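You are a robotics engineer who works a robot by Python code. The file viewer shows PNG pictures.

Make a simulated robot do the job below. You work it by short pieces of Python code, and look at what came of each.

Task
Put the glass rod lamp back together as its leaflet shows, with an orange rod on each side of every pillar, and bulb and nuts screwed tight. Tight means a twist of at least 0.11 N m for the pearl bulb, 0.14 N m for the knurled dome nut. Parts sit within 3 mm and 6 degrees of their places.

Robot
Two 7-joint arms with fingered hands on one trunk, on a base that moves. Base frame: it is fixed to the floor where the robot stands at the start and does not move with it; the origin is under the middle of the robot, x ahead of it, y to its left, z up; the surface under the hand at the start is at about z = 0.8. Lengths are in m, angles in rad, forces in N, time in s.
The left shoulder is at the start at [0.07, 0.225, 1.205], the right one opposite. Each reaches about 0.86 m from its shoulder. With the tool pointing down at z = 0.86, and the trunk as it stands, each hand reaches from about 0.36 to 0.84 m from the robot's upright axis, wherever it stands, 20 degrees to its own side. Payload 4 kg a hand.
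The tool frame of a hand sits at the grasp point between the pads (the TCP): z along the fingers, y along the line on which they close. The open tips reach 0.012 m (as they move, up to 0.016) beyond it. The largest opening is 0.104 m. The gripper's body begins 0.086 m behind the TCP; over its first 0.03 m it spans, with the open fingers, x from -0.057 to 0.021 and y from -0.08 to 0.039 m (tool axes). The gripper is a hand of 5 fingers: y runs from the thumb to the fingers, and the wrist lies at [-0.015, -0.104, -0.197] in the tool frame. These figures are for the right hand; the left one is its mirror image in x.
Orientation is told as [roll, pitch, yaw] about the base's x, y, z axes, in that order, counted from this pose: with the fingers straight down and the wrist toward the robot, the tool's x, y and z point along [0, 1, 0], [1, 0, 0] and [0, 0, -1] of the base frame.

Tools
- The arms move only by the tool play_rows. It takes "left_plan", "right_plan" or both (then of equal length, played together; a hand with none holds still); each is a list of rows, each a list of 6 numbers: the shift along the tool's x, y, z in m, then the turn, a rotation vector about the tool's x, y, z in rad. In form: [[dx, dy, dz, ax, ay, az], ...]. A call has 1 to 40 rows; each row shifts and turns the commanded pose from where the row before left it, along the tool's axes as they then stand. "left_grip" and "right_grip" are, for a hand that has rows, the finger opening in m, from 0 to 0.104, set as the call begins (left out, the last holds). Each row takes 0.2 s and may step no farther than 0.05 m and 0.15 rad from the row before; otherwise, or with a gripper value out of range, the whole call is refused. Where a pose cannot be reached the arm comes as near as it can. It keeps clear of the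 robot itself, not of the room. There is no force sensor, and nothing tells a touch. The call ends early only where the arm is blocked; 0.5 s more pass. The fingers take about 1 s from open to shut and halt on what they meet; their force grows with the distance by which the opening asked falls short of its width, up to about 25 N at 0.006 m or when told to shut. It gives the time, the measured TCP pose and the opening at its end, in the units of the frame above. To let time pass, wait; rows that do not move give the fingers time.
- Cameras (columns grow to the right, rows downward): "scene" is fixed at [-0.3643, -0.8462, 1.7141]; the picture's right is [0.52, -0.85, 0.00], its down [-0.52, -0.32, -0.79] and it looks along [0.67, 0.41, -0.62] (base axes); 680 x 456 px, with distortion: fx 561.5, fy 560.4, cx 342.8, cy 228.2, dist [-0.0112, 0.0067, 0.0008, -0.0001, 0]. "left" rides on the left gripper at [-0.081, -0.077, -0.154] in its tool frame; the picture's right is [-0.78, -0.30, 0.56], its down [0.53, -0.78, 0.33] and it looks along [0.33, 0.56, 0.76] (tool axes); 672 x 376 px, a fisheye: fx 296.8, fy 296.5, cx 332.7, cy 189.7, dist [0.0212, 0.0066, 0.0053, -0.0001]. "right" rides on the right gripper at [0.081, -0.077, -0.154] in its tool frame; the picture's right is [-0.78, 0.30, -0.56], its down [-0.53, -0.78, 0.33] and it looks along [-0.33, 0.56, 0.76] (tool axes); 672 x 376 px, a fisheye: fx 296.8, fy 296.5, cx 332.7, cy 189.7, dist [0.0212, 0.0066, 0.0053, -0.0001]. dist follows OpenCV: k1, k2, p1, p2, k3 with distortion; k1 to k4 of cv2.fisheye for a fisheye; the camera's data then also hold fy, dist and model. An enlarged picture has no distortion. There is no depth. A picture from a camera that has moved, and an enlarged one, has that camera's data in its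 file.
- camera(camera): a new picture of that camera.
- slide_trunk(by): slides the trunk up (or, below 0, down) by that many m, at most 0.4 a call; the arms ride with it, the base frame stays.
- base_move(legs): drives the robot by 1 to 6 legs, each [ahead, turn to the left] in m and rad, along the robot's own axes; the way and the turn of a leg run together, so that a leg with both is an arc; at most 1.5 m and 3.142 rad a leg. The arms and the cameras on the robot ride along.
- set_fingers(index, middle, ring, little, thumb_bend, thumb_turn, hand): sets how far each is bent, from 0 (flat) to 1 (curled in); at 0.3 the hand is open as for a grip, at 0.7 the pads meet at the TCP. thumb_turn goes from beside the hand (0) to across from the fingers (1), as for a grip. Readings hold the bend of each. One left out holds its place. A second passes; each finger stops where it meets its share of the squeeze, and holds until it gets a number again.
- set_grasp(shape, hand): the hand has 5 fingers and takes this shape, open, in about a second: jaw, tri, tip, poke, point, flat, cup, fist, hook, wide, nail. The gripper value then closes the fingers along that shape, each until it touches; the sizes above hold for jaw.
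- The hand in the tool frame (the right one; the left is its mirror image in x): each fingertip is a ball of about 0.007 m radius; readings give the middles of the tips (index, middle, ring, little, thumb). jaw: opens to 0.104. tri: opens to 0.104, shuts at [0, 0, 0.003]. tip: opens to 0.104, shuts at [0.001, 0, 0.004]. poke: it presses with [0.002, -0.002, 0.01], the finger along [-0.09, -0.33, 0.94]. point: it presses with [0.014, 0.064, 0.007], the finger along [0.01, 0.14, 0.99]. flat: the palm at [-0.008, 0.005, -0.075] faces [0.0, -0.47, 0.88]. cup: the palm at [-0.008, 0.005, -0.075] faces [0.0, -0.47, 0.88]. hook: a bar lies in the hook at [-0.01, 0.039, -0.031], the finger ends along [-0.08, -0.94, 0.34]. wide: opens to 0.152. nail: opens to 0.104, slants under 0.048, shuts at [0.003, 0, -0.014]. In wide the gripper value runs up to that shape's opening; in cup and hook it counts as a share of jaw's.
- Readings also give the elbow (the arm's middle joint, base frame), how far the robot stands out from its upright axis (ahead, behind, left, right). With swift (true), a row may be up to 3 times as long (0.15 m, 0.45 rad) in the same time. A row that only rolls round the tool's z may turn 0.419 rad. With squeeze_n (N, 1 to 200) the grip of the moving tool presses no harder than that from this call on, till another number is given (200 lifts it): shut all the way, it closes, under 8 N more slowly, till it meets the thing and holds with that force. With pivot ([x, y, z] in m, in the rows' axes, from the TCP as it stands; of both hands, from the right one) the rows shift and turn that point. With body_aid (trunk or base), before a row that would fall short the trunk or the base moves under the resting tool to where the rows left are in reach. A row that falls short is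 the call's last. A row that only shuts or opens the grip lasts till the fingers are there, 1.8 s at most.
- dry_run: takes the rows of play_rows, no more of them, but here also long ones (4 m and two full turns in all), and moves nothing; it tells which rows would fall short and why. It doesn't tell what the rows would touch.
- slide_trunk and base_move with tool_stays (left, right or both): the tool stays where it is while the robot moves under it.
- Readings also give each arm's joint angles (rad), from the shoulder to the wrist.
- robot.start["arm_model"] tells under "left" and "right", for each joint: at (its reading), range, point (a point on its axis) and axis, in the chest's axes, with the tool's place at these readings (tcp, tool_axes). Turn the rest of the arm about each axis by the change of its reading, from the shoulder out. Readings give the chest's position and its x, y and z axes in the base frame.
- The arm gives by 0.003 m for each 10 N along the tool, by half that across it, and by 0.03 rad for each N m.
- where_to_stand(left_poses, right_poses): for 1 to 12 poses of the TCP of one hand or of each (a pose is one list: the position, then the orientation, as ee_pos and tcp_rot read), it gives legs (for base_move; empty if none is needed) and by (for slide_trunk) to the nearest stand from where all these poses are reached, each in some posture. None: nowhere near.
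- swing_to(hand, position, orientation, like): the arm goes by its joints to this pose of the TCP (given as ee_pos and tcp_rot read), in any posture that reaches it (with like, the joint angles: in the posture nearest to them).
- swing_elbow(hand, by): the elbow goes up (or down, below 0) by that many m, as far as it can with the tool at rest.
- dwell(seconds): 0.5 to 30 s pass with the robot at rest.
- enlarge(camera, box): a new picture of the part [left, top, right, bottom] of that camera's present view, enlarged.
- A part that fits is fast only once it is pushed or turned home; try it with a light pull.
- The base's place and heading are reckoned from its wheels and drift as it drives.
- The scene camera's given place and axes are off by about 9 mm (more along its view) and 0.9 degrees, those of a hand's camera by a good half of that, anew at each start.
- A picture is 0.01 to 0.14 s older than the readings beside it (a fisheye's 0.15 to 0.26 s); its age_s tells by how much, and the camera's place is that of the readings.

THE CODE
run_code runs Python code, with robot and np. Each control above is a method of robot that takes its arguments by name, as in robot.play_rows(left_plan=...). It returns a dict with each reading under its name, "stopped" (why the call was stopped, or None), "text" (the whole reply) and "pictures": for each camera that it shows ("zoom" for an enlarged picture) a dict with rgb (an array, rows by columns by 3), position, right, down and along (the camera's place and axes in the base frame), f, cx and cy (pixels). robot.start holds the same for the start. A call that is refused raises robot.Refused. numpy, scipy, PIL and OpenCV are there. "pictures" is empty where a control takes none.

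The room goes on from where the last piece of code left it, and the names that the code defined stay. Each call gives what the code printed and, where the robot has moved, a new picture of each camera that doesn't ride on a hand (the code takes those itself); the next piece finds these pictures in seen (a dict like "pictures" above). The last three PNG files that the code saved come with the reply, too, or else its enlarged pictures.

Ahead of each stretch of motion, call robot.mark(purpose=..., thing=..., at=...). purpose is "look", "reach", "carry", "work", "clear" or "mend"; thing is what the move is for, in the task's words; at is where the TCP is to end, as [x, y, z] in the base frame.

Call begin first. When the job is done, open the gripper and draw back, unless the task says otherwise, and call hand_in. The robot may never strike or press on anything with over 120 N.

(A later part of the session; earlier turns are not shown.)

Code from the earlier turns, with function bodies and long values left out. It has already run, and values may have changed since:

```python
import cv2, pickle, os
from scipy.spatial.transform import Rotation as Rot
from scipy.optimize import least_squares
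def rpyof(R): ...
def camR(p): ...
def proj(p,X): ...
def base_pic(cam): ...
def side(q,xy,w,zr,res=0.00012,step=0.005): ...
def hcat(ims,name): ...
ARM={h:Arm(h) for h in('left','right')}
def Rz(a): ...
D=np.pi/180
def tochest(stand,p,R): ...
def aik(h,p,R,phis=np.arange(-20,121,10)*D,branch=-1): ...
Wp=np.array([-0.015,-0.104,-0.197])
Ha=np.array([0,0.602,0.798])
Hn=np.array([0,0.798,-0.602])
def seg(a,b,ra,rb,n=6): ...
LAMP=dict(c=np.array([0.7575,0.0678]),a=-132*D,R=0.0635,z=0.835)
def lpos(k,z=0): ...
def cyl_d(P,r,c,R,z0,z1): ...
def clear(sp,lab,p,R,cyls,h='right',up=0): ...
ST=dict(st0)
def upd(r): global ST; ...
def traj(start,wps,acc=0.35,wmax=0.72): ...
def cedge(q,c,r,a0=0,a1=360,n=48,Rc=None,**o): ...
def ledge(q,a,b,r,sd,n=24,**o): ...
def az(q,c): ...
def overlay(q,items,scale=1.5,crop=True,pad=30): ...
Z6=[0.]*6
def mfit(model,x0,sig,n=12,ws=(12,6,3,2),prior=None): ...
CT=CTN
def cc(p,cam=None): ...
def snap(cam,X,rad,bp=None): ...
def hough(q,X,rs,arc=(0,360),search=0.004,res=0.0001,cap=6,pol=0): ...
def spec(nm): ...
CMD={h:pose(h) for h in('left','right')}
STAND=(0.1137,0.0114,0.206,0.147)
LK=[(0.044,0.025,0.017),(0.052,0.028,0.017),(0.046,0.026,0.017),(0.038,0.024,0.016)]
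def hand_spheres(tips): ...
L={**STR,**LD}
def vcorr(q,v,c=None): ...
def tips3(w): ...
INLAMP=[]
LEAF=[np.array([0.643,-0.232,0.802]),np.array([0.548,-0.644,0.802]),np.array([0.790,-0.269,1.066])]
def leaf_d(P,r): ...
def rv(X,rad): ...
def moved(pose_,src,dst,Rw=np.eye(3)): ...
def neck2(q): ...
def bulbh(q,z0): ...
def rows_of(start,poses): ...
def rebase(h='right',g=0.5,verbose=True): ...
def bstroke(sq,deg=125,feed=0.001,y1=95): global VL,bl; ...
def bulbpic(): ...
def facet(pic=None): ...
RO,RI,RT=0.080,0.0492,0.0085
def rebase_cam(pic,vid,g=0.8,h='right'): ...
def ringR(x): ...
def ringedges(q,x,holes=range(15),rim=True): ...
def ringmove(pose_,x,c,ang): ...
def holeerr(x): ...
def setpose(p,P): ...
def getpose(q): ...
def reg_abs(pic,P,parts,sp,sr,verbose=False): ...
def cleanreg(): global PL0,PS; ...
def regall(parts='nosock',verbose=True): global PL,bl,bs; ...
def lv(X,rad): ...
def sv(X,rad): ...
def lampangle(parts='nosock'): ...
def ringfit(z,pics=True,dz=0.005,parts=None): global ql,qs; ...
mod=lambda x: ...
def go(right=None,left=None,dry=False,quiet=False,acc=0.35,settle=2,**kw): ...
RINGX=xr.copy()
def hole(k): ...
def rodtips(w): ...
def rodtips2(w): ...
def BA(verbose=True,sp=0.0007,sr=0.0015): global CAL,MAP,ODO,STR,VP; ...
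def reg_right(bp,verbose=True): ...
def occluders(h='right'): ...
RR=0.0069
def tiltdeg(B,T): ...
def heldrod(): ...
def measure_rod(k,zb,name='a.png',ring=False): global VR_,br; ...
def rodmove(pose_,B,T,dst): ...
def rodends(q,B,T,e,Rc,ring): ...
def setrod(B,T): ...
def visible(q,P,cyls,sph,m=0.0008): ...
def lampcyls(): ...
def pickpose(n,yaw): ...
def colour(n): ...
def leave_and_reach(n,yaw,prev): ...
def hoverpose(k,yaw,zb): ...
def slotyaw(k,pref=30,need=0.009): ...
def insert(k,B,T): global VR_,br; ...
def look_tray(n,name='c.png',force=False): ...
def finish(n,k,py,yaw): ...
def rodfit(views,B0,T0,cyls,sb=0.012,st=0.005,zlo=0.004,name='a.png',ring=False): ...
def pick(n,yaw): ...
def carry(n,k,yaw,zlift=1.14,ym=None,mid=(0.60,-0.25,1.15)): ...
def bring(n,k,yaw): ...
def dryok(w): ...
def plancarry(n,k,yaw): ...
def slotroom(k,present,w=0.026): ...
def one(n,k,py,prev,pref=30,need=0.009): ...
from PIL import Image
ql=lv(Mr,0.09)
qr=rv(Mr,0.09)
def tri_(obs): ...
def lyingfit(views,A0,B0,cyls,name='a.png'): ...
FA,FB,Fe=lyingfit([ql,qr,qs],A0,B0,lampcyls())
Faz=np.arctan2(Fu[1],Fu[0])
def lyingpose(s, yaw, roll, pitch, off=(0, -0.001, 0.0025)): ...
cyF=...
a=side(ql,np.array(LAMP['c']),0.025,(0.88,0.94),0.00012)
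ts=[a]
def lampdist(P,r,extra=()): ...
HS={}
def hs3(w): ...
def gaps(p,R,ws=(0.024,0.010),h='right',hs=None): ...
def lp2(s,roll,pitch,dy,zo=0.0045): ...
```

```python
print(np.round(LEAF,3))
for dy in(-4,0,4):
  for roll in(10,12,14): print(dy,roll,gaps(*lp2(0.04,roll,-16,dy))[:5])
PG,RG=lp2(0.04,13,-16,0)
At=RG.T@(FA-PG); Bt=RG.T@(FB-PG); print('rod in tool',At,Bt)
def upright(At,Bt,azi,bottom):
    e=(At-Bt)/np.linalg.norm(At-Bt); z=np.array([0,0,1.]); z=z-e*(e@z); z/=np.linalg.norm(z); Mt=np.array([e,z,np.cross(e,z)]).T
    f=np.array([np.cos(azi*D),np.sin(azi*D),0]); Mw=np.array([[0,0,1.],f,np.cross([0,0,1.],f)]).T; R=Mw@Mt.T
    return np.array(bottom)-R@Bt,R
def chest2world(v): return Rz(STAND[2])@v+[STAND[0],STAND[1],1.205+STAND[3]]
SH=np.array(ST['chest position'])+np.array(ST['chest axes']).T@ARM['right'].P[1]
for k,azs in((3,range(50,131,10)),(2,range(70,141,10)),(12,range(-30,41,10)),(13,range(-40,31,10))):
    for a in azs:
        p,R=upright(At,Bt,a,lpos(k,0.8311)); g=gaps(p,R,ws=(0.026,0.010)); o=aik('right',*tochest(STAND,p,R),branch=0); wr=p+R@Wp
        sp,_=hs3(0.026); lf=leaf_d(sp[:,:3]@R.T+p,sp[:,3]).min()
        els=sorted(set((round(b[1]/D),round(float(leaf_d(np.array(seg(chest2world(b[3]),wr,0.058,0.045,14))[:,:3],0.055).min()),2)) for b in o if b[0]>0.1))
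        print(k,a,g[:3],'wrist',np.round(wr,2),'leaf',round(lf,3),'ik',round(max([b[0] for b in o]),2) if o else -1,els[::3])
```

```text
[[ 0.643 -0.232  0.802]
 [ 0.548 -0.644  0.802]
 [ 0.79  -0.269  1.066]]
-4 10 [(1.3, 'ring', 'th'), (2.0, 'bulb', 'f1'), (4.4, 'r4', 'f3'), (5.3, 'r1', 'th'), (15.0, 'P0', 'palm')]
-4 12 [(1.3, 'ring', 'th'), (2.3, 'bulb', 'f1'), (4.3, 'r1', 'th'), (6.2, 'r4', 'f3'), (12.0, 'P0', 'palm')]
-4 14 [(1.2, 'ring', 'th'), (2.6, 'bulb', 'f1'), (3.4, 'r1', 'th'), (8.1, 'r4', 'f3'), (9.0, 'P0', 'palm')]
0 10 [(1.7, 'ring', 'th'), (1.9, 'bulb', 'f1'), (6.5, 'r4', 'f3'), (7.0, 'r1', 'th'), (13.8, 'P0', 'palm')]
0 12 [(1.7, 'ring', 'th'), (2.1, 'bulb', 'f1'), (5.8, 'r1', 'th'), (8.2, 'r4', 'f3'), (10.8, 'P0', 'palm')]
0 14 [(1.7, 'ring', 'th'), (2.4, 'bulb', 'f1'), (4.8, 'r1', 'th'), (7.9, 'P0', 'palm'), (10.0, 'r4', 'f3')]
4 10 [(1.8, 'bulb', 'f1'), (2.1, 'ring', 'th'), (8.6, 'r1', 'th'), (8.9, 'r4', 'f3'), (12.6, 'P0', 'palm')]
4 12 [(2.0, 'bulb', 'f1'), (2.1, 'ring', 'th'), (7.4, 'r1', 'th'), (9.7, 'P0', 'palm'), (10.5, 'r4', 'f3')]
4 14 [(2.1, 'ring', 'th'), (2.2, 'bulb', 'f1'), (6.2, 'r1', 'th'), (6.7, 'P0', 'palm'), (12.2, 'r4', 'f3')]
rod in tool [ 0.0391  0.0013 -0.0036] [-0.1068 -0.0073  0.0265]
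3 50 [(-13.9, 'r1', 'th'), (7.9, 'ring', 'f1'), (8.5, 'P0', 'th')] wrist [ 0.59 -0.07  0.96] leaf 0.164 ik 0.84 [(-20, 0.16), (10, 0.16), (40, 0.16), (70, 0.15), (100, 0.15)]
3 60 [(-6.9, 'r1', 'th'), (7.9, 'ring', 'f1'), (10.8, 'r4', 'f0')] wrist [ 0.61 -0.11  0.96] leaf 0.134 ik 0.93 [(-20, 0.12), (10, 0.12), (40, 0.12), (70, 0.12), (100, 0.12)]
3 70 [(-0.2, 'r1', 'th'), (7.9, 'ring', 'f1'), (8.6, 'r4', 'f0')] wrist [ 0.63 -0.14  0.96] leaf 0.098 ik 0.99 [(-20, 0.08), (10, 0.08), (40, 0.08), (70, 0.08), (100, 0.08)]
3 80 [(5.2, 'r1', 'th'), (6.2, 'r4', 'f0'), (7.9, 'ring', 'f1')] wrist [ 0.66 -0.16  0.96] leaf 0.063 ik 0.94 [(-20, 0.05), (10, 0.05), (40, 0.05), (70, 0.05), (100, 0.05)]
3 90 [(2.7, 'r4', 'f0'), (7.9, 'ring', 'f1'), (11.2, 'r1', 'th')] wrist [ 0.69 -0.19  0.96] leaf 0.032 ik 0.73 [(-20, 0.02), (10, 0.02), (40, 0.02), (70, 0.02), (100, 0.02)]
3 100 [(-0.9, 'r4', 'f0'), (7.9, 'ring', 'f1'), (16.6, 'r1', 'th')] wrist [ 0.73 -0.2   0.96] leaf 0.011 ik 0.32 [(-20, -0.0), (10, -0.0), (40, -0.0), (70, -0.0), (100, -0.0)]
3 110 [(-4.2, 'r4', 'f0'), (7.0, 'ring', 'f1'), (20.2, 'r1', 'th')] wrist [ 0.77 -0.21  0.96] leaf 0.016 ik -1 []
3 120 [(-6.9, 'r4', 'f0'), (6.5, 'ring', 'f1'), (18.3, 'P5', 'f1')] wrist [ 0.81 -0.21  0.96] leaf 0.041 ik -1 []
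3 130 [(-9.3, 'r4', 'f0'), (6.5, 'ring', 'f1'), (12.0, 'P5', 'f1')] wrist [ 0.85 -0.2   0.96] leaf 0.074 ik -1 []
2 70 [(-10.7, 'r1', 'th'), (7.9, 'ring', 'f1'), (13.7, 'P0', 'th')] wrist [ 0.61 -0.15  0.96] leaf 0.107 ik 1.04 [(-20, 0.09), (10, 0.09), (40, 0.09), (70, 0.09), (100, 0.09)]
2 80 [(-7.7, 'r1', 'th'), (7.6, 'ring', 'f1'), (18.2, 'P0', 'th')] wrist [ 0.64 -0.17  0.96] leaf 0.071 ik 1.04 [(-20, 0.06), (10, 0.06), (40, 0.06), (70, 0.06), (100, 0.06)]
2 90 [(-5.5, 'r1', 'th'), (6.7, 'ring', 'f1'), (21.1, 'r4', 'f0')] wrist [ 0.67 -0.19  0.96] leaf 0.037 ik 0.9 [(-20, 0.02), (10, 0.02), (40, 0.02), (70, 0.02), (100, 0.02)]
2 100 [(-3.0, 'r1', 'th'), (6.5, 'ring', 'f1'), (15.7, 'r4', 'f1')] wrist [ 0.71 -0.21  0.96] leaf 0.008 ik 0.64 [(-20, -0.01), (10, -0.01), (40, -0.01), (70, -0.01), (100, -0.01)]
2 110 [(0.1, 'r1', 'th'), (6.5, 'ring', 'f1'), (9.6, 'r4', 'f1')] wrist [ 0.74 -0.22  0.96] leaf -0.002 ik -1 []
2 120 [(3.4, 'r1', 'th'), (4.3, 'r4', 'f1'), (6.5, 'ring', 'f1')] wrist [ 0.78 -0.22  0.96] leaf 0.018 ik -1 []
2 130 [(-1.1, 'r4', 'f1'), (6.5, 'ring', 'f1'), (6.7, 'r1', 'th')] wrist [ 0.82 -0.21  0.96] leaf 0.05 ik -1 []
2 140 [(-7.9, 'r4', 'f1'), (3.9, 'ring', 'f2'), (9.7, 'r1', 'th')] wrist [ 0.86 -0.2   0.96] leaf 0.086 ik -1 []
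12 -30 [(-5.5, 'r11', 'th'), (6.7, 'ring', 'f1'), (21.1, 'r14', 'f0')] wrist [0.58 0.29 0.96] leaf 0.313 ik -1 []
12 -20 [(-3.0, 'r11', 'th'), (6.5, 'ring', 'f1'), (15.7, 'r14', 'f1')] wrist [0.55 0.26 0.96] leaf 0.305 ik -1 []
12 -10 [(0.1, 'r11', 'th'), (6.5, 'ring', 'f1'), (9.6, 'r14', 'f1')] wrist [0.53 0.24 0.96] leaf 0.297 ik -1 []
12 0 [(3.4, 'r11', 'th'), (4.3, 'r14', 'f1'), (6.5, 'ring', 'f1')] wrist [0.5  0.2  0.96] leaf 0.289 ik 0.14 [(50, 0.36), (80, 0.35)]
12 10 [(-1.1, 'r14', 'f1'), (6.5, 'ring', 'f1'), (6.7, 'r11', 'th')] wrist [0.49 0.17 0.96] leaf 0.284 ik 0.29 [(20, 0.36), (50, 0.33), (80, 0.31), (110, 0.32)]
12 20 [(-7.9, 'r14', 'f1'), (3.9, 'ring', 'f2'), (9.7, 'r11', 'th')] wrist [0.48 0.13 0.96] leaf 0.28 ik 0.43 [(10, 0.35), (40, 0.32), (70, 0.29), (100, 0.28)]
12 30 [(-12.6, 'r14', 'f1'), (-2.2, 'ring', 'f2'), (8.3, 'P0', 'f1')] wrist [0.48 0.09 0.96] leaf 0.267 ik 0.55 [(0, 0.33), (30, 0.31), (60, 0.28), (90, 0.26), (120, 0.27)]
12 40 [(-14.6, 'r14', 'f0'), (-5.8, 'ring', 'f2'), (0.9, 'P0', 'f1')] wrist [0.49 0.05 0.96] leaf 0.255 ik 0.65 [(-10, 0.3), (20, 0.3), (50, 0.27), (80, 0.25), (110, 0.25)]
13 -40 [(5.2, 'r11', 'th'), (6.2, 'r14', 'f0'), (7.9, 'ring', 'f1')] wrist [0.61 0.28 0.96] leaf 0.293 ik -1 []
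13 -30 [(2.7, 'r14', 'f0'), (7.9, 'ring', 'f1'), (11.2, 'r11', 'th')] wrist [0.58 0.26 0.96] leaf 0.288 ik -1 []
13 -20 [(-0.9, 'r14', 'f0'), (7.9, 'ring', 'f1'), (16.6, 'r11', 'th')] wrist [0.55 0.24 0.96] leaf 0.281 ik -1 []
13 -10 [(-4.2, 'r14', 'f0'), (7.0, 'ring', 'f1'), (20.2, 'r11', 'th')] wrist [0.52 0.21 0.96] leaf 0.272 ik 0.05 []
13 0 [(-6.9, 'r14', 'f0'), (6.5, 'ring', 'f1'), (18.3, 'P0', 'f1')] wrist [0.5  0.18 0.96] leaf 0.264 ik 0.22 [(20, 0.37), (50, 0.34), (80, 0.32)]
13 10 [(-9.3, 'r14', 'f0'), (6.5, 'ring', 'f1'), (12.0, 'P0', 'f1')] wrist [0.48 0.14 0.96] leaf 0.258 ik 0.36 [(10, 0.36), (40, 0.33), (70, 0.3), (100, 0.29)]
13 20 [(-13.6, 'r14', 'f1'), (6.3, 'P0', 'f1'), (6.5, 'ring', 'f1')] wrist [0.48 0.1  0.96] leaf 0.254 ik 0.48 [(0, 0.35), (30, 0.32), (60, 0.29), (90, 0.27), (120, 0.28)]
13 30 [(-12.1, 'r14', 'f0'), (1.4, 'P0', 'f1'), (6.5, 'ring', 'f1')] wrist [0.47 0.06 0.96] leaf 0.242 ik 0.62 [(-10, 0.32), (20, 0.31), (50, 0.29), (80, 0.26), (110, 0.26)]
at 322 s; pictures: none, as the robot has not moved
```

```python
def check2(wps,w,rod=None,start=None,wmax=0.72):
    s0=start or CMD['right']; tr=traj(s0,wps); sp,lab=hs3(w); worst=(1,); lf=1; dw=[]; wr=(1,)
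    for i,(p,R) in enumerate(tr):
        P=sp[:,:3]@R.T+p
        for k,v in lampdist(P,sp[:,3]).items():
            if v.min()<worst[0]: worst=(float(v.min()),k,lab[v.argmin()],i)
        W=p+R@Wp; lf=min(lf,leaf_d(P,sp[:,3]).min(),leaf_d(W[None],0.055).min()); dw.append(np.linalg.norm(W-SH))
        if rod is not None:
            Q=np.linspace(rod[0],rod[1],25)@R.T+p
            for k,v in lampdist(Q,np.full(25,0.007)).items():
                if k!='ring' and v.min()<wr[0]: wr=(float(v.min()),k,i)
    print(len(tr),'rows; hand',np.round(worst[0]*1000,1),worst[1:],'rod',np.round(wr[0]*1000,1),wr[1:],'leaflet',round(lf,3),'wrist',round(min(dw),3),round(max(dw),3))
PG,RG=lp2(0.04,12.5,-16,1); print(PG,rpyof(RG)/D)
wr=[(np.r_[PG[:2],1.04],RG,0.15,0.02),(PG+[0,0,0.04],RG,0.1)]
check2(wr,0.024); print(dryok(wr),dryok(wr+[(PG,RG,0.05)]))
```

```text
[0.7624 0.0498 0.93  ] [-13.257  -15.3839 113.2322]
14 rows; hand 8.9 ('r1', 'th', 13) rod 1000 () leaflet 0.121 wrist 0.548 0.612
True True
at 322 s; pictures: scene
```

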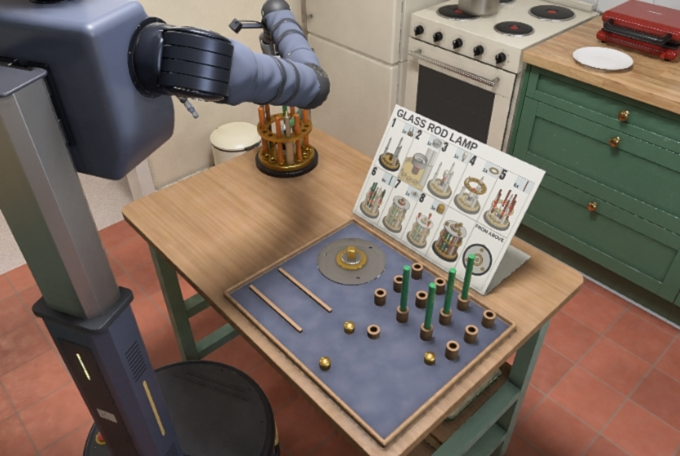

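```python
robot.mark(purpose='mend',thing='green rod',at=[float(a) for a in PG])
upd(robot.set_grasp(shape='tri',hand='right'))
wr=[(np.r_[PG[:2],1.04],RG,0.15,0.02),(PG+[0,0,0.045],RG,0.1)]
go(right=wr,right_grip=0.024)
print(ST['right_fingertips'],ST['right_bend'])
def drawhand(q,p,R,tips,sc=1.0,only=None):
    sp,lab=hand_spheres(tips); P=sp[:,:3]@R.T+p; im=cv2.resize(q['rgb'],None,fx=sc,fy=sc,interpolation=cv2.INTER_CUBIC).copy(); uv=proj(q,P)
    for u,X,r,l in zip(uv,P,sp[:,3],lab):
        if l in('flange','wrist','cam') or (only and l not in only): continue
        cv2.circle(im,(int((u[0]+.5)*sc*16),int((u[1]+.5)*sc*16)),int(q['f']*r/np.linalg.norm(X-q['position'])*sc*16),(255,255,0),1,cv2.LINE_AA,4)
    return im
regall(verbose=False); M=PG+[0,0,0.06]; ql=lv(M,0.09); qs=sv(M,0.11); br=base_pic('right'); VR_,w=reg_right(br); qr=rv(PG+[0,0,0.02],0.07)
p,R=CMD['right']
Image.fromarray(drawhand(ql,p,R,ST['right_fingertips'],1.3)).save('a.png'); Image.fromarray(drawhand(qs,p,R,ST['right_fingertips'],1.3)).save('b.png'); Image.fromarray(qr['rgb']).save('c.png')
```

```text
right: 15 rows, at [0.7612 0.0516 0.9728] [-13.  -15.2 113.3] err mm [-1.2  1.8 -2.2] fk [-1.5  2.9 -2.3] mrad [-4.   2.9  1.9] w 0.0259 q [ 0.94  0.29 -0.75  0.74  1.69 -1.31 -1.76] t 326.7
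[[0.0091, 0.0184, 0.0044], [-0.0088, 0.0187, 0.004], [-0.0248, -0.0073, -0.055], [-0.0363, -0.0082, -0.0626], [-0.0002, -0.0197, 0.0018]] [0.61, 0.61, 0.95, 0.96, 0.6, 1.0]
scores [0.3  0.27 0.27 0.25 0.25] [ 0.0018  0.002  -0.0017  0.0064 -0.0008  0.001 ]
at 327 s; pictures: scene, a.png, b.png, c.png
```

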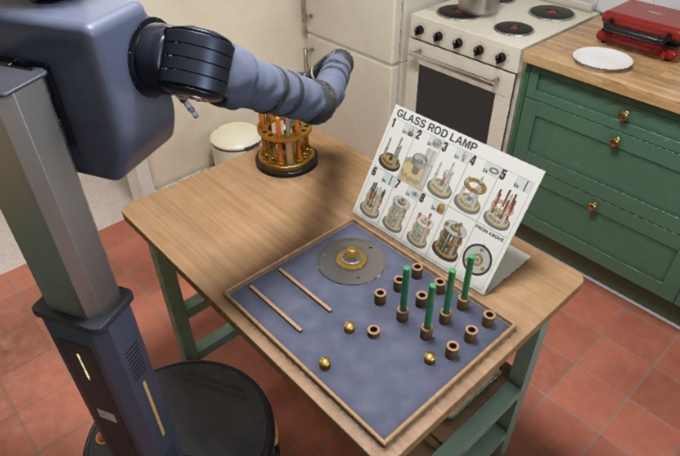

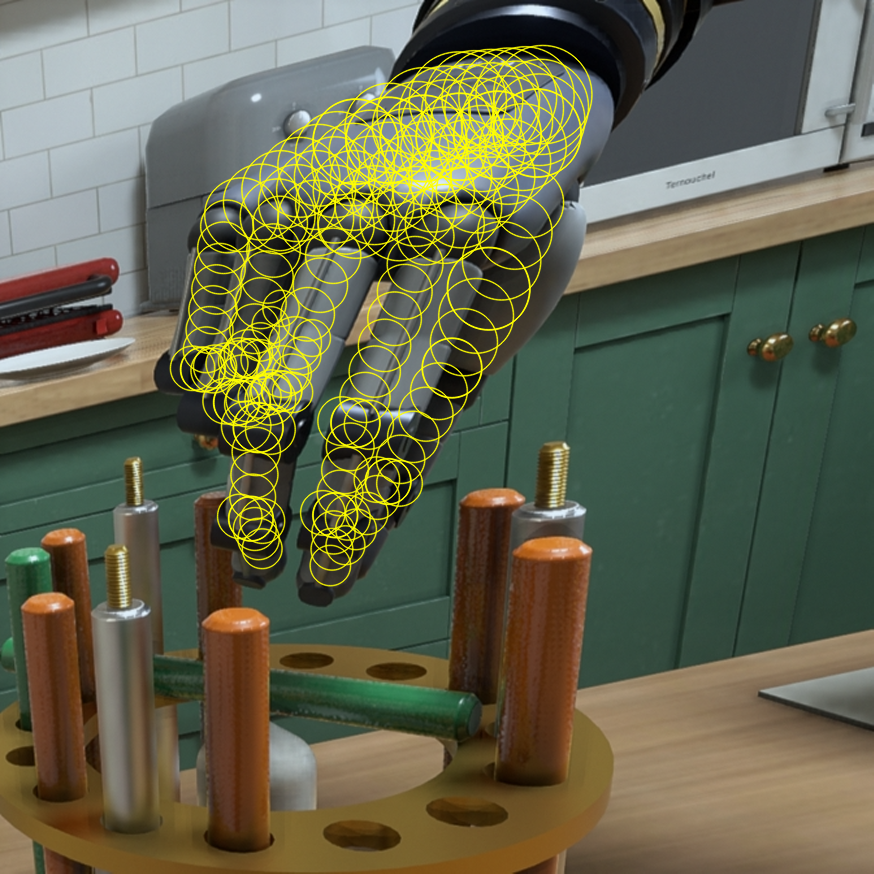

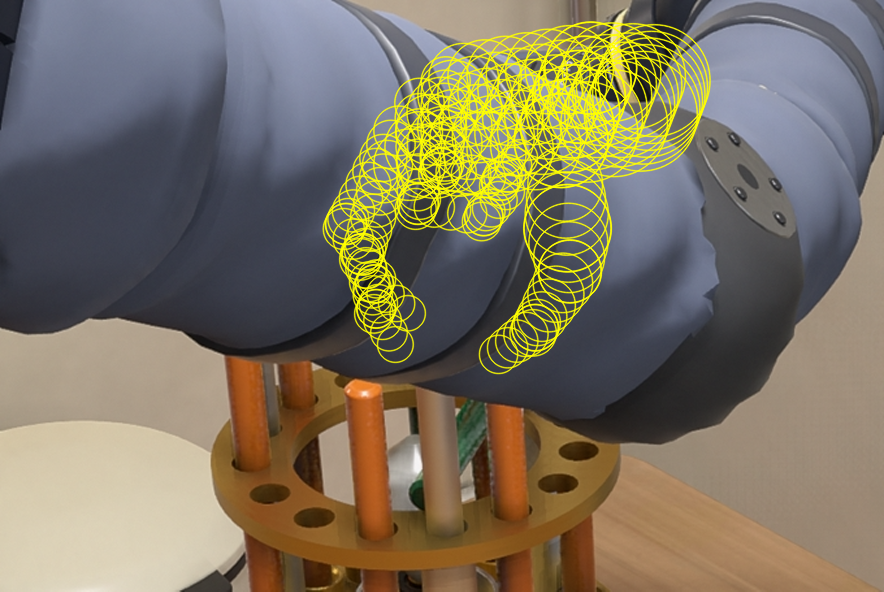

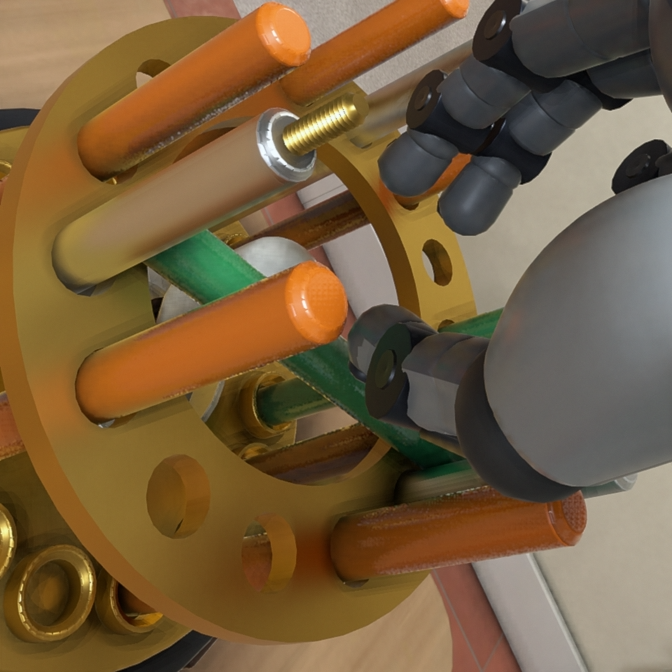

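```python
def reg2(bp,X=None,rad=0.10,name=None,v0=None):
    w=snap('right',np.r_[LAMP['c'],0.935] if X is None else X,rad,bp); q0=cc(w); hp,ap=occluders(); hp=hp.copy(); hp[:,3]+=0.004
    cy=lampcyls()
    def raw(v):
        q=vcorr(q0,v); o=ringedges(q,RINGX,holes=[k for k in range(15) if (k+6)%5 and (k+6)%15 not in INLAMP])
        for k in(0,5,10):
            o+=[ledge(q,lpos(k,0.924),lpos(k,0.977),0.00695,sd,14) for sd in(1,-1)]+[ledge(q,lpos(k,0.985),lpos(k,0.995),0.003,sd,5) for sd in(1,-1)]
            a=az(q,lpos(k)); o+=[cedge(q,lpos(k,L['ztop']),0.0058,a+60,a+150,5),cedge(q,lpos(k,L['ztop']),0.0058,a-150,a-60,5)]
        for k in INLAMP: o+=[cedge(q,lpos(k,0.9803),0.0051,0,340,12)]
        return o
    v0=np.zeros(6) if v0 is None else v0
    masks=[visible(q,P,cy,hp,0.002)&((proj(q,P)>5)&(proj(q,P)<q['rgb'].shape[0]-5)).all(1) for q,P,Pn,o in raw(v0)]
    mod=lambda v:[(q,P[m],Pn[m],o) for (q,P,Pn,o),m in zip(raw(v),masks) if m.sum()>=3]
    v=mfit(mod,v0,np.array([.0012]*3+[.002]*3),8,ws=(8,4,2),prior=lambda v:v/np.array([.002]*3+[.002]*3))
    if name: hcat([overlay(mod(v)[0][0],[(mod(v)[0][0],)+m[1:] for m in mod(v)],1.2)],name)
    return v,w
VR_,w=reg2(br,v0=np.array([0.0018,0.002,-0.0017,0,0,0]),name='c.png')
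```

```text
scores [0.53 0.45 0.45 0.41 0.41] [ 0.0011  0.001  -0.0011 -0.0078  0.0081  0.0001]
at 327 s; pictures: c.png
```

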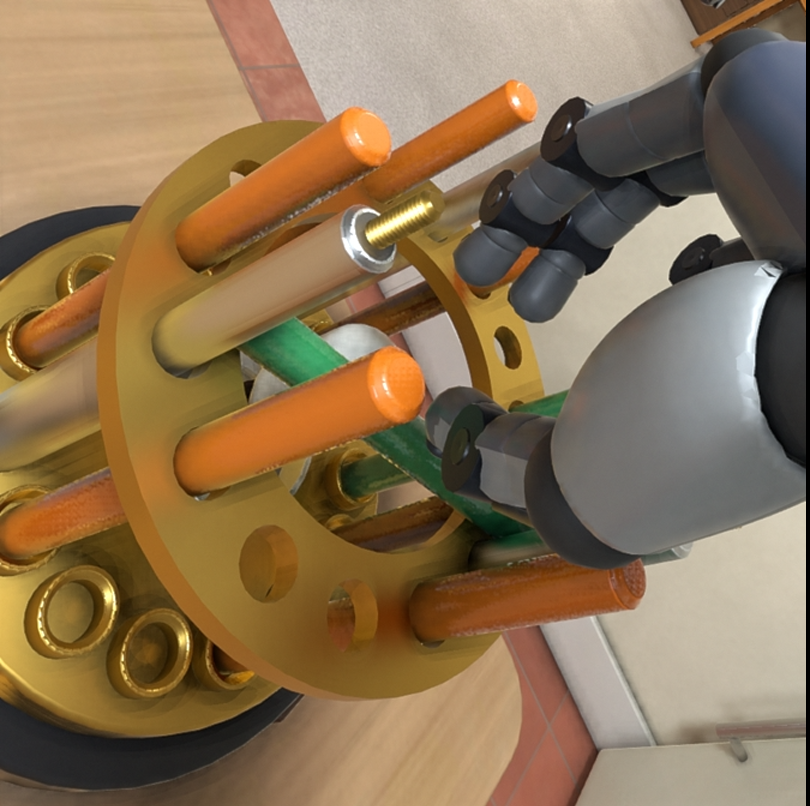

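```python
VR_,w=reg2(br,v0=VR_)
def truetool(bp,v):
    Rm=camR(bp); R=Rm@CT['right'][1].T; p=bp['position']-R@CT['right'][0]; c=np.r_[LAMP['c'],0.9]; M=Rot.from_rotvec(v[3:]).as_matrix(); return M@(p-c)+c+v[:3],M@R
pt,Rt=truetool(br,VR_); p,R=CMD['right']; print('true-cmd',np.round((pt-p)*1000,1),np.round(Rot.from_matrix(Rt@R.T).as_rotvec()*1000,1))
ql=lv(PG+[0,0,0.05],0.06); qr=rv(PG+[0,0,0.05],0.06)
hcat([drawhand(ql,pt,Rt,ST['right_fingertips'],1.2,only=['f0','f1','th']),drawhand(qr,pt,Rt,ST['right_fingertips'],1.2,only=['f0','f1','th'])],'a.png')
```

```text
scores [0.49 0.44 0.44 0.42 0.39] [ 0.0012  0.0012 -0.0007  0.0003  0.0047  0.0002]
true-cmd [-0.5  1.6 -3.8] [-2.1  8.9  0.9]
at 327 s; pictures: a.png
```

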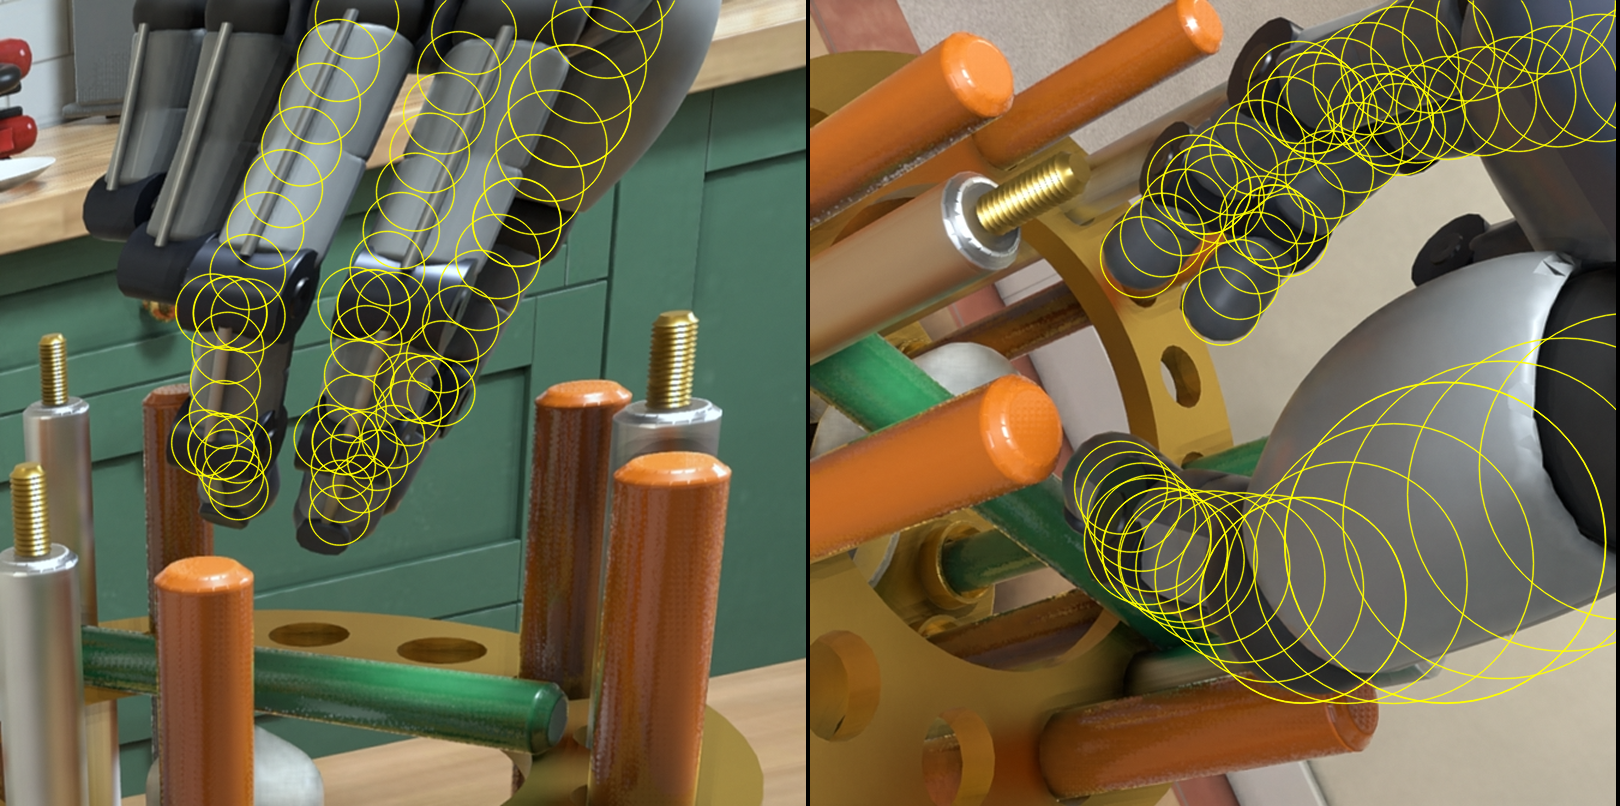

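```python
def rays(q,uvs,sc):
    o=[]
    for u,v in uvs:
        u=(u+.5)/sc-.5; v=(v+.5)/sc-.5; d=q['along']+q['right']*(u-q['cx'])/q['f']+q['down']*(v-q['cy'])/q['f']; o.append((Rt.T@(q['position']-pt),Rt.T@d/np.linalg.norm(d)))
    return o
RY=rays(ql,[(718,30),(712,90),(690,135),(650,180),(600,215)],1.2)+rays(qr,[(u-810,v) for u,v in[(1480,265),(1400,295),(1340,340),(1295,395),(1265,455),(1250,510),(1255,570),(1290,630),(1340,670),(1400,675),(1500,650),(1600,622)]],1.2)
def ellres(x):
    c=x[:3]; ax=np.array([x[3],x[4],1]); ax/=np.linalg.norm(ax); S=np.eye(3)+(x[6]/x[5]-1)*np.outer(ax,ax); r=[]
    for o,d in RY:
        o2=S@(o-c); d2=S@d; d2/=np.linalg.norm(d2); r.append(np.linalg.norm(o2-d2*(o2@d2))-x[6])
    return np.r_[np.array(r)*1000,(x[5]-0.03)*100,(c[2]+0.075)*100,x[3:5]*1]
s_=least_squares(ellres,[0.005,-0.035,-0.075,0,0,0.03,0.018],x_scale=1e-3); print(np.round(s_.x,4),np.round(s_.fun,1))
# fingertip balls
for nm,ul,ur in(('index',(331,520),(1140-810,256)),('middle',(229,492),(1220-810,305))):
    X,r=tri_([(ql,(np.array(ul)+.5)/1.2-.5),(qr,(np.array(ur)+.5)/1.2-.5)]); print(nm,np.round(Rt.T@(X-pt),4),np.round(r,1))
```

```text
[ 0.0091 -0.0302 -0.0812  0.1168 -0.496   0.0277  0.0157] [-0.5  0.7  0.7  0.5  1.3 -0.3  0.4  0.3 -0.3 -0.9 -1.  -1.  -0.5  0.5  0.3 -0.6  0.2 -0.2 -0.6  0.1 -0.5]
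index [0.0085 0.0192 0.0056] [0. 0. 0. 0.]
middle [-0.0096  0.0194  0.005 ] [0.8 1.2 1.3 0.1]
at 327 s; pictures: none, as the robot has not moved
```

```python
_hs_old=hand_spheres
def hand_spheres(tips):
    sp,lab=_hs_old(tips); c=np.array([0.009,-0.030,-0.081]); ax=np.array([0.117,-0.496,1]); ax/=np.linalg.norm(ax)
    ex=[np.r_[c+ax*t,r] for t,r in((-0.016,0.0115),(-0.008,0.0148),(0,0.016),(0.008,0.0148),(0.016,0.0115))]
    m=np.array([0.0075,-0.0435,-0.054]); t=np.array(tips[4],float); ip=np.array([0.003+0.8*t[0],-0.02+0.58*t[1],-0.018]); ex+=seg(m,ip,0.0115,0.009,5)
    return np.r_[sp,np.array(ex)],lab+['th']*len(ex)
HS.clear()
TOFF=np.array([-0.0007,0.0007,0.0011]); pt2=pt+Rt@TOFF
print('now',gaps(pt2,Rt)[:4])
for s in(0.040,0.042,0.044):
    for roll in(8,10,12):
        for pitch in(-13,-16):
            g=gaps(*lp2(s,roll,pitch,2,0.004)); print(s,roll,pitch,g[:5])
```

```text
now [(9.0, 'r1', 'th'), (27.3, 'r14', 'f0'), (28.3, 'r4', 'th'), (30.3, 'P0', 'th')]
0.04 8 -13 [(0.4, 'bulb', 'f1'), (2.5, 'ring', 'th'), (5.9, 'r1', 'th'), (8.6, 'r4', 'f3'), (15.1, 'P5', 'f3')]
0.04 8 -16 [(1.1, 'bulb', 'f1'), (1.6, 'ring', 'th'), (6.1, 'r4', 'f3'), (7.1, 'r1', 'th'), (15.0, 'P5', 'f3')]
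0.04 10 -13 [(0.6, 'bulb', 'f1'), (2.5, 'ring', 'th'), (4.6, 'r1', 'th'), (10.0, 'r4', 'f3'), (13.7, 'P0', 'palm')]
0.04 10 -16 [(1.3, 'bulb', 'f1'), (1.6, 'ring', 'th'), (5.9, 'r1', 'th'), (7.6, 'r4', 'f3'), (13.0, 'P0', 'palm')]
0.04 12 -13 [(0.9, 'bulb', 'f1'), (2.5, 'ring', 'th'), (3.3, 'r1', 'th'), (10.8, 'P0', 'palm'), (11.5, 'r4', 'f3')]
0.04 12 -16 [(1.5, 'bulb', 'f1'), (1.6, 'ring', 'th'), (4.8, 'r1', 'th'), (9.2, 'r4', 'f3'), (10.0, 'P0', 'palm')]
0.042 8 -13 [(0.4, 'bulb', 'f1'), (2.7, 'ring', 'th'), (6.8, 'r1', 'th'), (7.8, 'r4', 'f3'), (13.1, 'P5', 'f3')]
0.042 8 -16 [(1.1, 'bulb', 'f1'), (1.8, 'ring', 'th'), (5.2, 'r4', 'f3'), (8.0, 'r1', 'th'), (13.0, 'P5', 'f3')]
0.042 10 -13 [(0.6, 'bulb', 'f1'), (2.7, 'ring', 'th'), (5.4, 'r1', 'th'), (9.0, 'r4', 'f3'), (15.3, 'P5', 'f3')]
0.042 10 -16 [(1.3, 'bulb', 'f1'), (1.8, 'ring', 'th'), (6.5, 'r4', 'f3'), (6.7, 'r1', 'th'), (14.7, 'P0', 'palm')]
0.042 12 -13 [(0.8, 'bulb', 'f1'), (2.7, 'ring', 'th'), (4.0, 'r1', 'th'), (10.4, 'r4', 'f3'), (12.4, 'P0', 'palm')]
0.042 12 -16 [(1.5, 'bulb', 'f1'), (1.8, 'ring', 'th'), (5.5, 'r1', 'th'), (8.0, 'r4', 'f3'), (11.7, 'P0', 'palm')]
0.044 8 -13 [(0.5, 'bulb', 'f1'), (2.9, 'ring', 'th'), (7.1, 'r4', 'f3'), (7.8, 'r1', 'th'), (11.1, 'P5', 'f3')]
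0.044 8 -16 [(1.2, 'bulb', 'f1'), (2.0, 'ring', 'th'), (4.4, 'r4', 'f3'), (9.0, 'r1', 'th'), (11.1, 'P5', 'f3')]
0.044 10 -13 [(0.7, 'bulb', 'f1'), (2.9, 'ring', 'th'), (6.3, 'r1', 'th'), (8.2, 'r4', 'f3'), (13.3, 'P5', 'f3')]
0.044 10 -16 [(1.4, 'bulb', 'f1'), (2.0, 'ring', 'th'), (5.6, 'r4', 'f3'), (7.6, 'r1', 'th'), (13.2, 'P5', 'f3')]
0.044 12 -13 [(1.0, 'bulb', 'f1'), (2.9, 'ring', 'th'), (4.8, 'r1', 'th'), (9.5, 'r4', 'f3'), (14.0, 'P0', 'palm')]
0.044 12 -16 [(1.6, 'bulb', 'f1'), (2.0, 'ring', 'th'), (6.3, 'r1', 'th'), (7.0, 'r4', 'f3'), (13.3, 'P0', 'palm')]
at 327 s; pictures: none, as the robot has not moved
```

```python
CMD['right']=(pt2,Rot.from_rotvec(0.5*Rot.from_matrix(Rt@CMD['right'][1].T).as_rotvec()).as_matrix()@CMD['right'][1])
PG,RG=lp2(0.043,11,-16,2,0.004)
wr=[(PG+[0,0,0.032],RG,0.04,0.005),(PG+[0,0,0.012],RG,0.04)]; check2(wr,0.024); assert dryok(wr+[(PG,RG,0.05)])
go(right=wr,acc=0.2)
def handlook(X,name='a.png',rad=0.06,v0=None):
    global br,VR_,pt,Rt,ql,qr
    regall(verbose=False); br=base_pic('right'); VR_,w=reg2(br,v0=np.r_[VR_[:3],0,0,0] if v0 is None else v0)
    pt,Rt=truetool(br,VR_); pt=pt+Rt@TOFF; p,R=CMD['right']; print('true-cmd',np.round((pt-p)*1000,1),np.round(Rot.from_matrix(Rt@R.T).as_rotvec()*1000,1))
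    ql=lv(X,rad); qr=rv(X,rad); f=np.array(ST['right_fingertips']); ims=[]
    for q in(ql,qr):
        im=cv2.resize(q['rgb'],None,fx=1.15,fy=1.15,interpolation=cv2.INTER_CUBIC).copy()
        for t in f[[0,1,4]]:
            Y=pt+Rt@t; u=proj(q,Y[None])[0]; cv2.circle(im,(int((u[0]+.5)*1.15*16),int((u[1]+.5)*1.15*16)),int(q['f']*0.007/np.linalg.norm(Y-q['position'])*1.15*16),(255,255,0),1,cv2.LINE_AA,4)
        ims.append(im)
    hcat(ims,name)
handlook(PG+[0,0,0.025]); print(gaps(pt,Rt)[:4])
```

```text
4 rows; hand 11.0 ('r1', 'th', 0) rod 1000 () leaflet 0.117 wrist 0.62 0.631
right: 6 rows, at [0.765  0.0492 0.9443] [-12.3 -15.2 113.9] err mm [-0.4 -1.8  2.7] fk [-0.4 -0.9  3.3] mrad [ 0.6 -6.1 -0.4] w 0.0259 q [ 0.98  0.22 -0.75  0.53  1.69 -1.33 -1.9 ] t 328.0
scores [0.47 0.45 0.44 0.43 0.25] [0.0006 0.0034 0.0003 0.0002 0.0037 0.0008]
true-cmd [1.  0.1 1.7] [-0.9  2.  -0.6]
[(11.5, 'r1', 'th'), (12.6, 'ring', 'th'), (14.7, 'bulb', 'f1'), (14.9, 'r4', 'f3')]
at 328 s; pictures: scene, a.png
```

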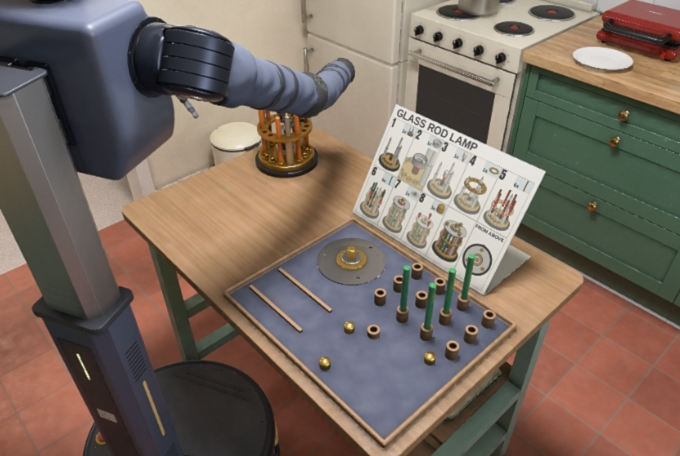

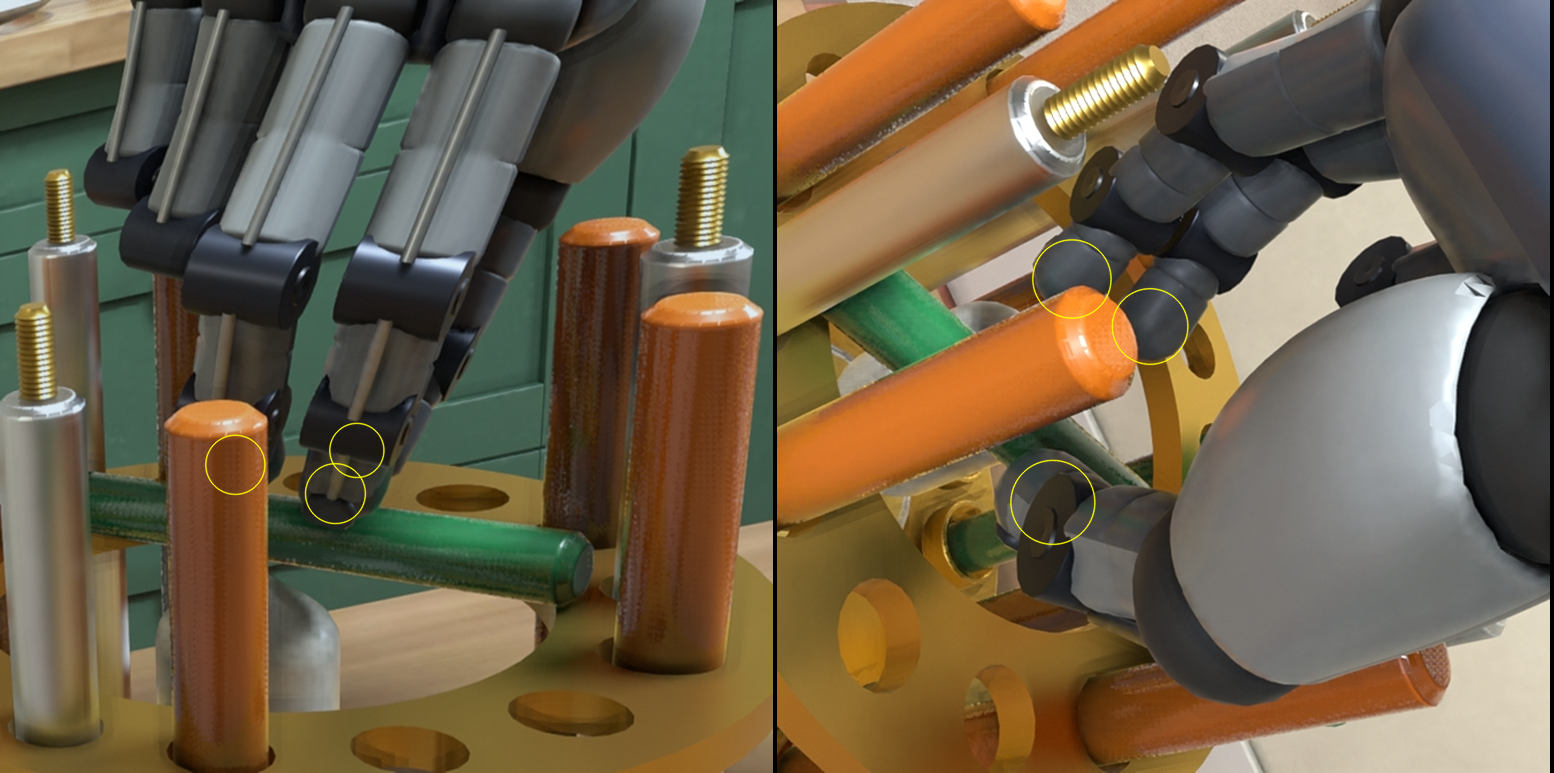

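```python
p,R=CMD['right']; CMD['right']=(p+0.85*(pt-p),R)
go(right=[(PG,RG,0.025)],acc=0.2,settle=0,quiet=True)
upd(robot.play_rows(right_plan=[Z6,Z6],right_grip=0.0,squeeze_n=18)); print(ST['right_gripper_width'],ST['right_fingertips'],ST['right_bend'])
handlook(PG+[0,0,0.01],rad=0.05); print(gaps(pt,Rt,ws=(0.010,))[:4]); print('rod in tool',Rt.T@(FA-pt),Rt.T@(FA+Fe*0.043-pt))
```

```text
0.0077 [[0.0081, 0.0099, 0.004], [-0.0102, 0.0093, 0.0027], [-0.0251, -0.0071, -0.0604], [-0.0361, -0.0078, -0.0661], [-0.0006, -0.0133, 0.0027]] [0.67, 0.69, 0.98, 0.99, 0.65, 1.0]
scores [0.54 0.53 0.53 0.52 0.31] [ 0.0015  0.0019 -0.0005 -0.0001  0.0033 -0.0046]
true-cmd [ 0.5 -0.4 -0.1] [-0.8 -1.1 -4.7]
[(1.5, 'bulb', 'f1'), (6.2, 'r4', 'f3'), (6.3, 'ring', 'th'), (6.7, 'r1', 'th')]
rod in tool [ 0.0425  0.0029 -0.0033] [ 0.0003 -0.0005  0.004 ]
at 330 s; pictures: scene, a.png
```

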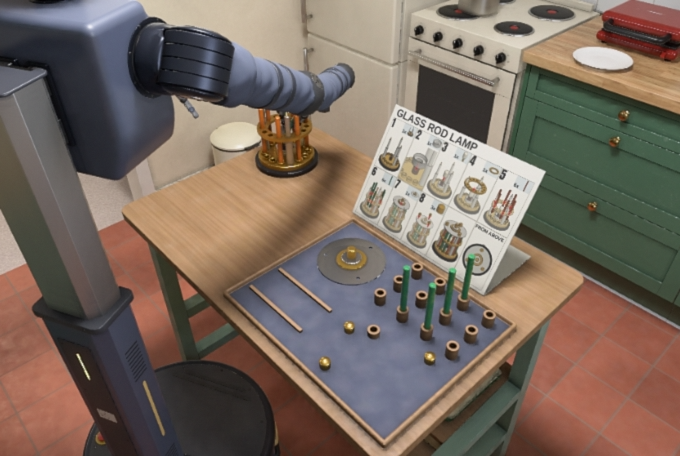

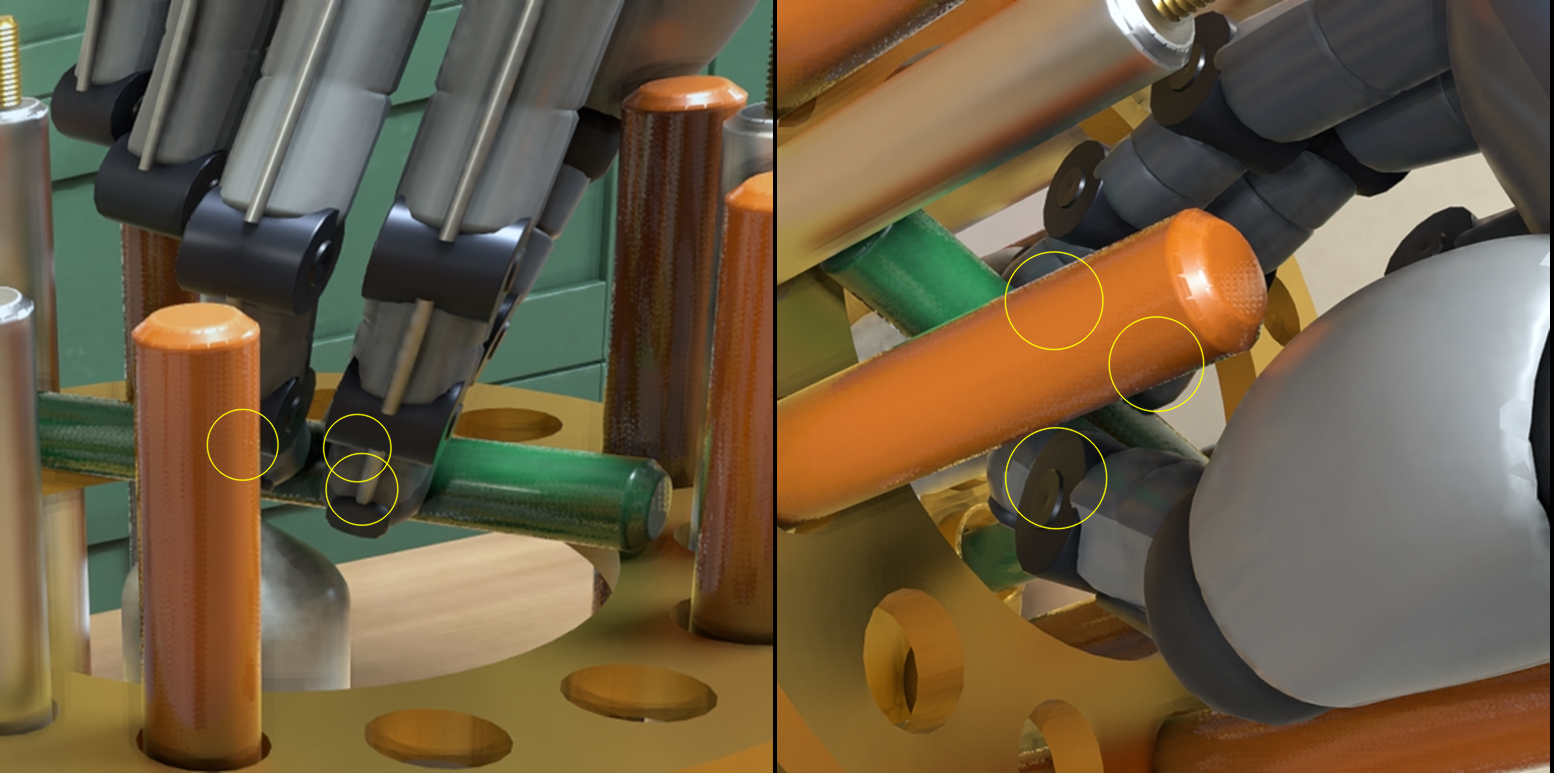

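```python
p,R=CMD['right']; CMD['right']=(p+0.7*(pt-p),R); c0=CMD['right']
At,Bt=c0[1].T@(FA-c0[0]),c0[1].T@(FB-c0[0]); Gp=FA+Fe*0.1075
w1=moved(c0,Gp,Gp+[0,0,0.008],Rz(-1*D)); w2=moved(c0,Gp,Gp+[0,0,0.025],Rz(-5*D))
wr=[(*w1,0.02,0.003),(*w2,0.03)]; check2(wr,0.010); assert dryok(wr)
go(right=wr,acc=0.2); print(ST['right_fingertips'])
regall(verbose=False); p,R=CMD['right']; A0=p+R@At; B0=p+R@Bt; ql=lv((A0+B0)/2,0.09); br=base_pic('right'); VR_,w=reg2(br,v0=np.r_[VR_[:3],0,0,0]); qr=rv((A0+B0)/2,0.09)
im=ql['rgb'].copy()
for sd in(1,-1):
    for u in proj(ql,ledge(ql,A0,B0,RR,sd,30)[1]): cv2.circle(im,(int(u[0]),int(u[1])),1,(255,0,0),-1)
hcat([im,qr['rgb'],side(ql,lpos(6),0.011,(0.93,1.0),0.00012)],'a.png')
```

```text
5 rows; hand 4.9 ('r1', 'th', 4) rod 1000 () leaflet 0.115 wrist 0.613 0.633
right: 7 rows, at [0.7621 0.0544 0.9557] [-11.9 -15.3 108.9] err mm [-2.  -1.7  1.2] fk [-2.8 -1.4  1.3] mrad [-0.2  0.9  1.7] w 0.0065 q [ 0.91  0.28 -0.74  0.75  1.66 -1.25 -1.72] t 332.0
[[0.0081, 0.0099, 0.004], [-0.009, 0.0067, 0.003], [-0.0246, -0.0037, -0.0663], [-0.0363, -0.0059, -0.0714], [-0.0009, -0.0126, 0.0012]]
scores [0.45 0.44 0.4  0.39 0.35] [ 0.0013  0.0016 -0.0009 -0.0001 -0.0011 -0.0045]
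at 332 s; pictures: scene, a.png
```

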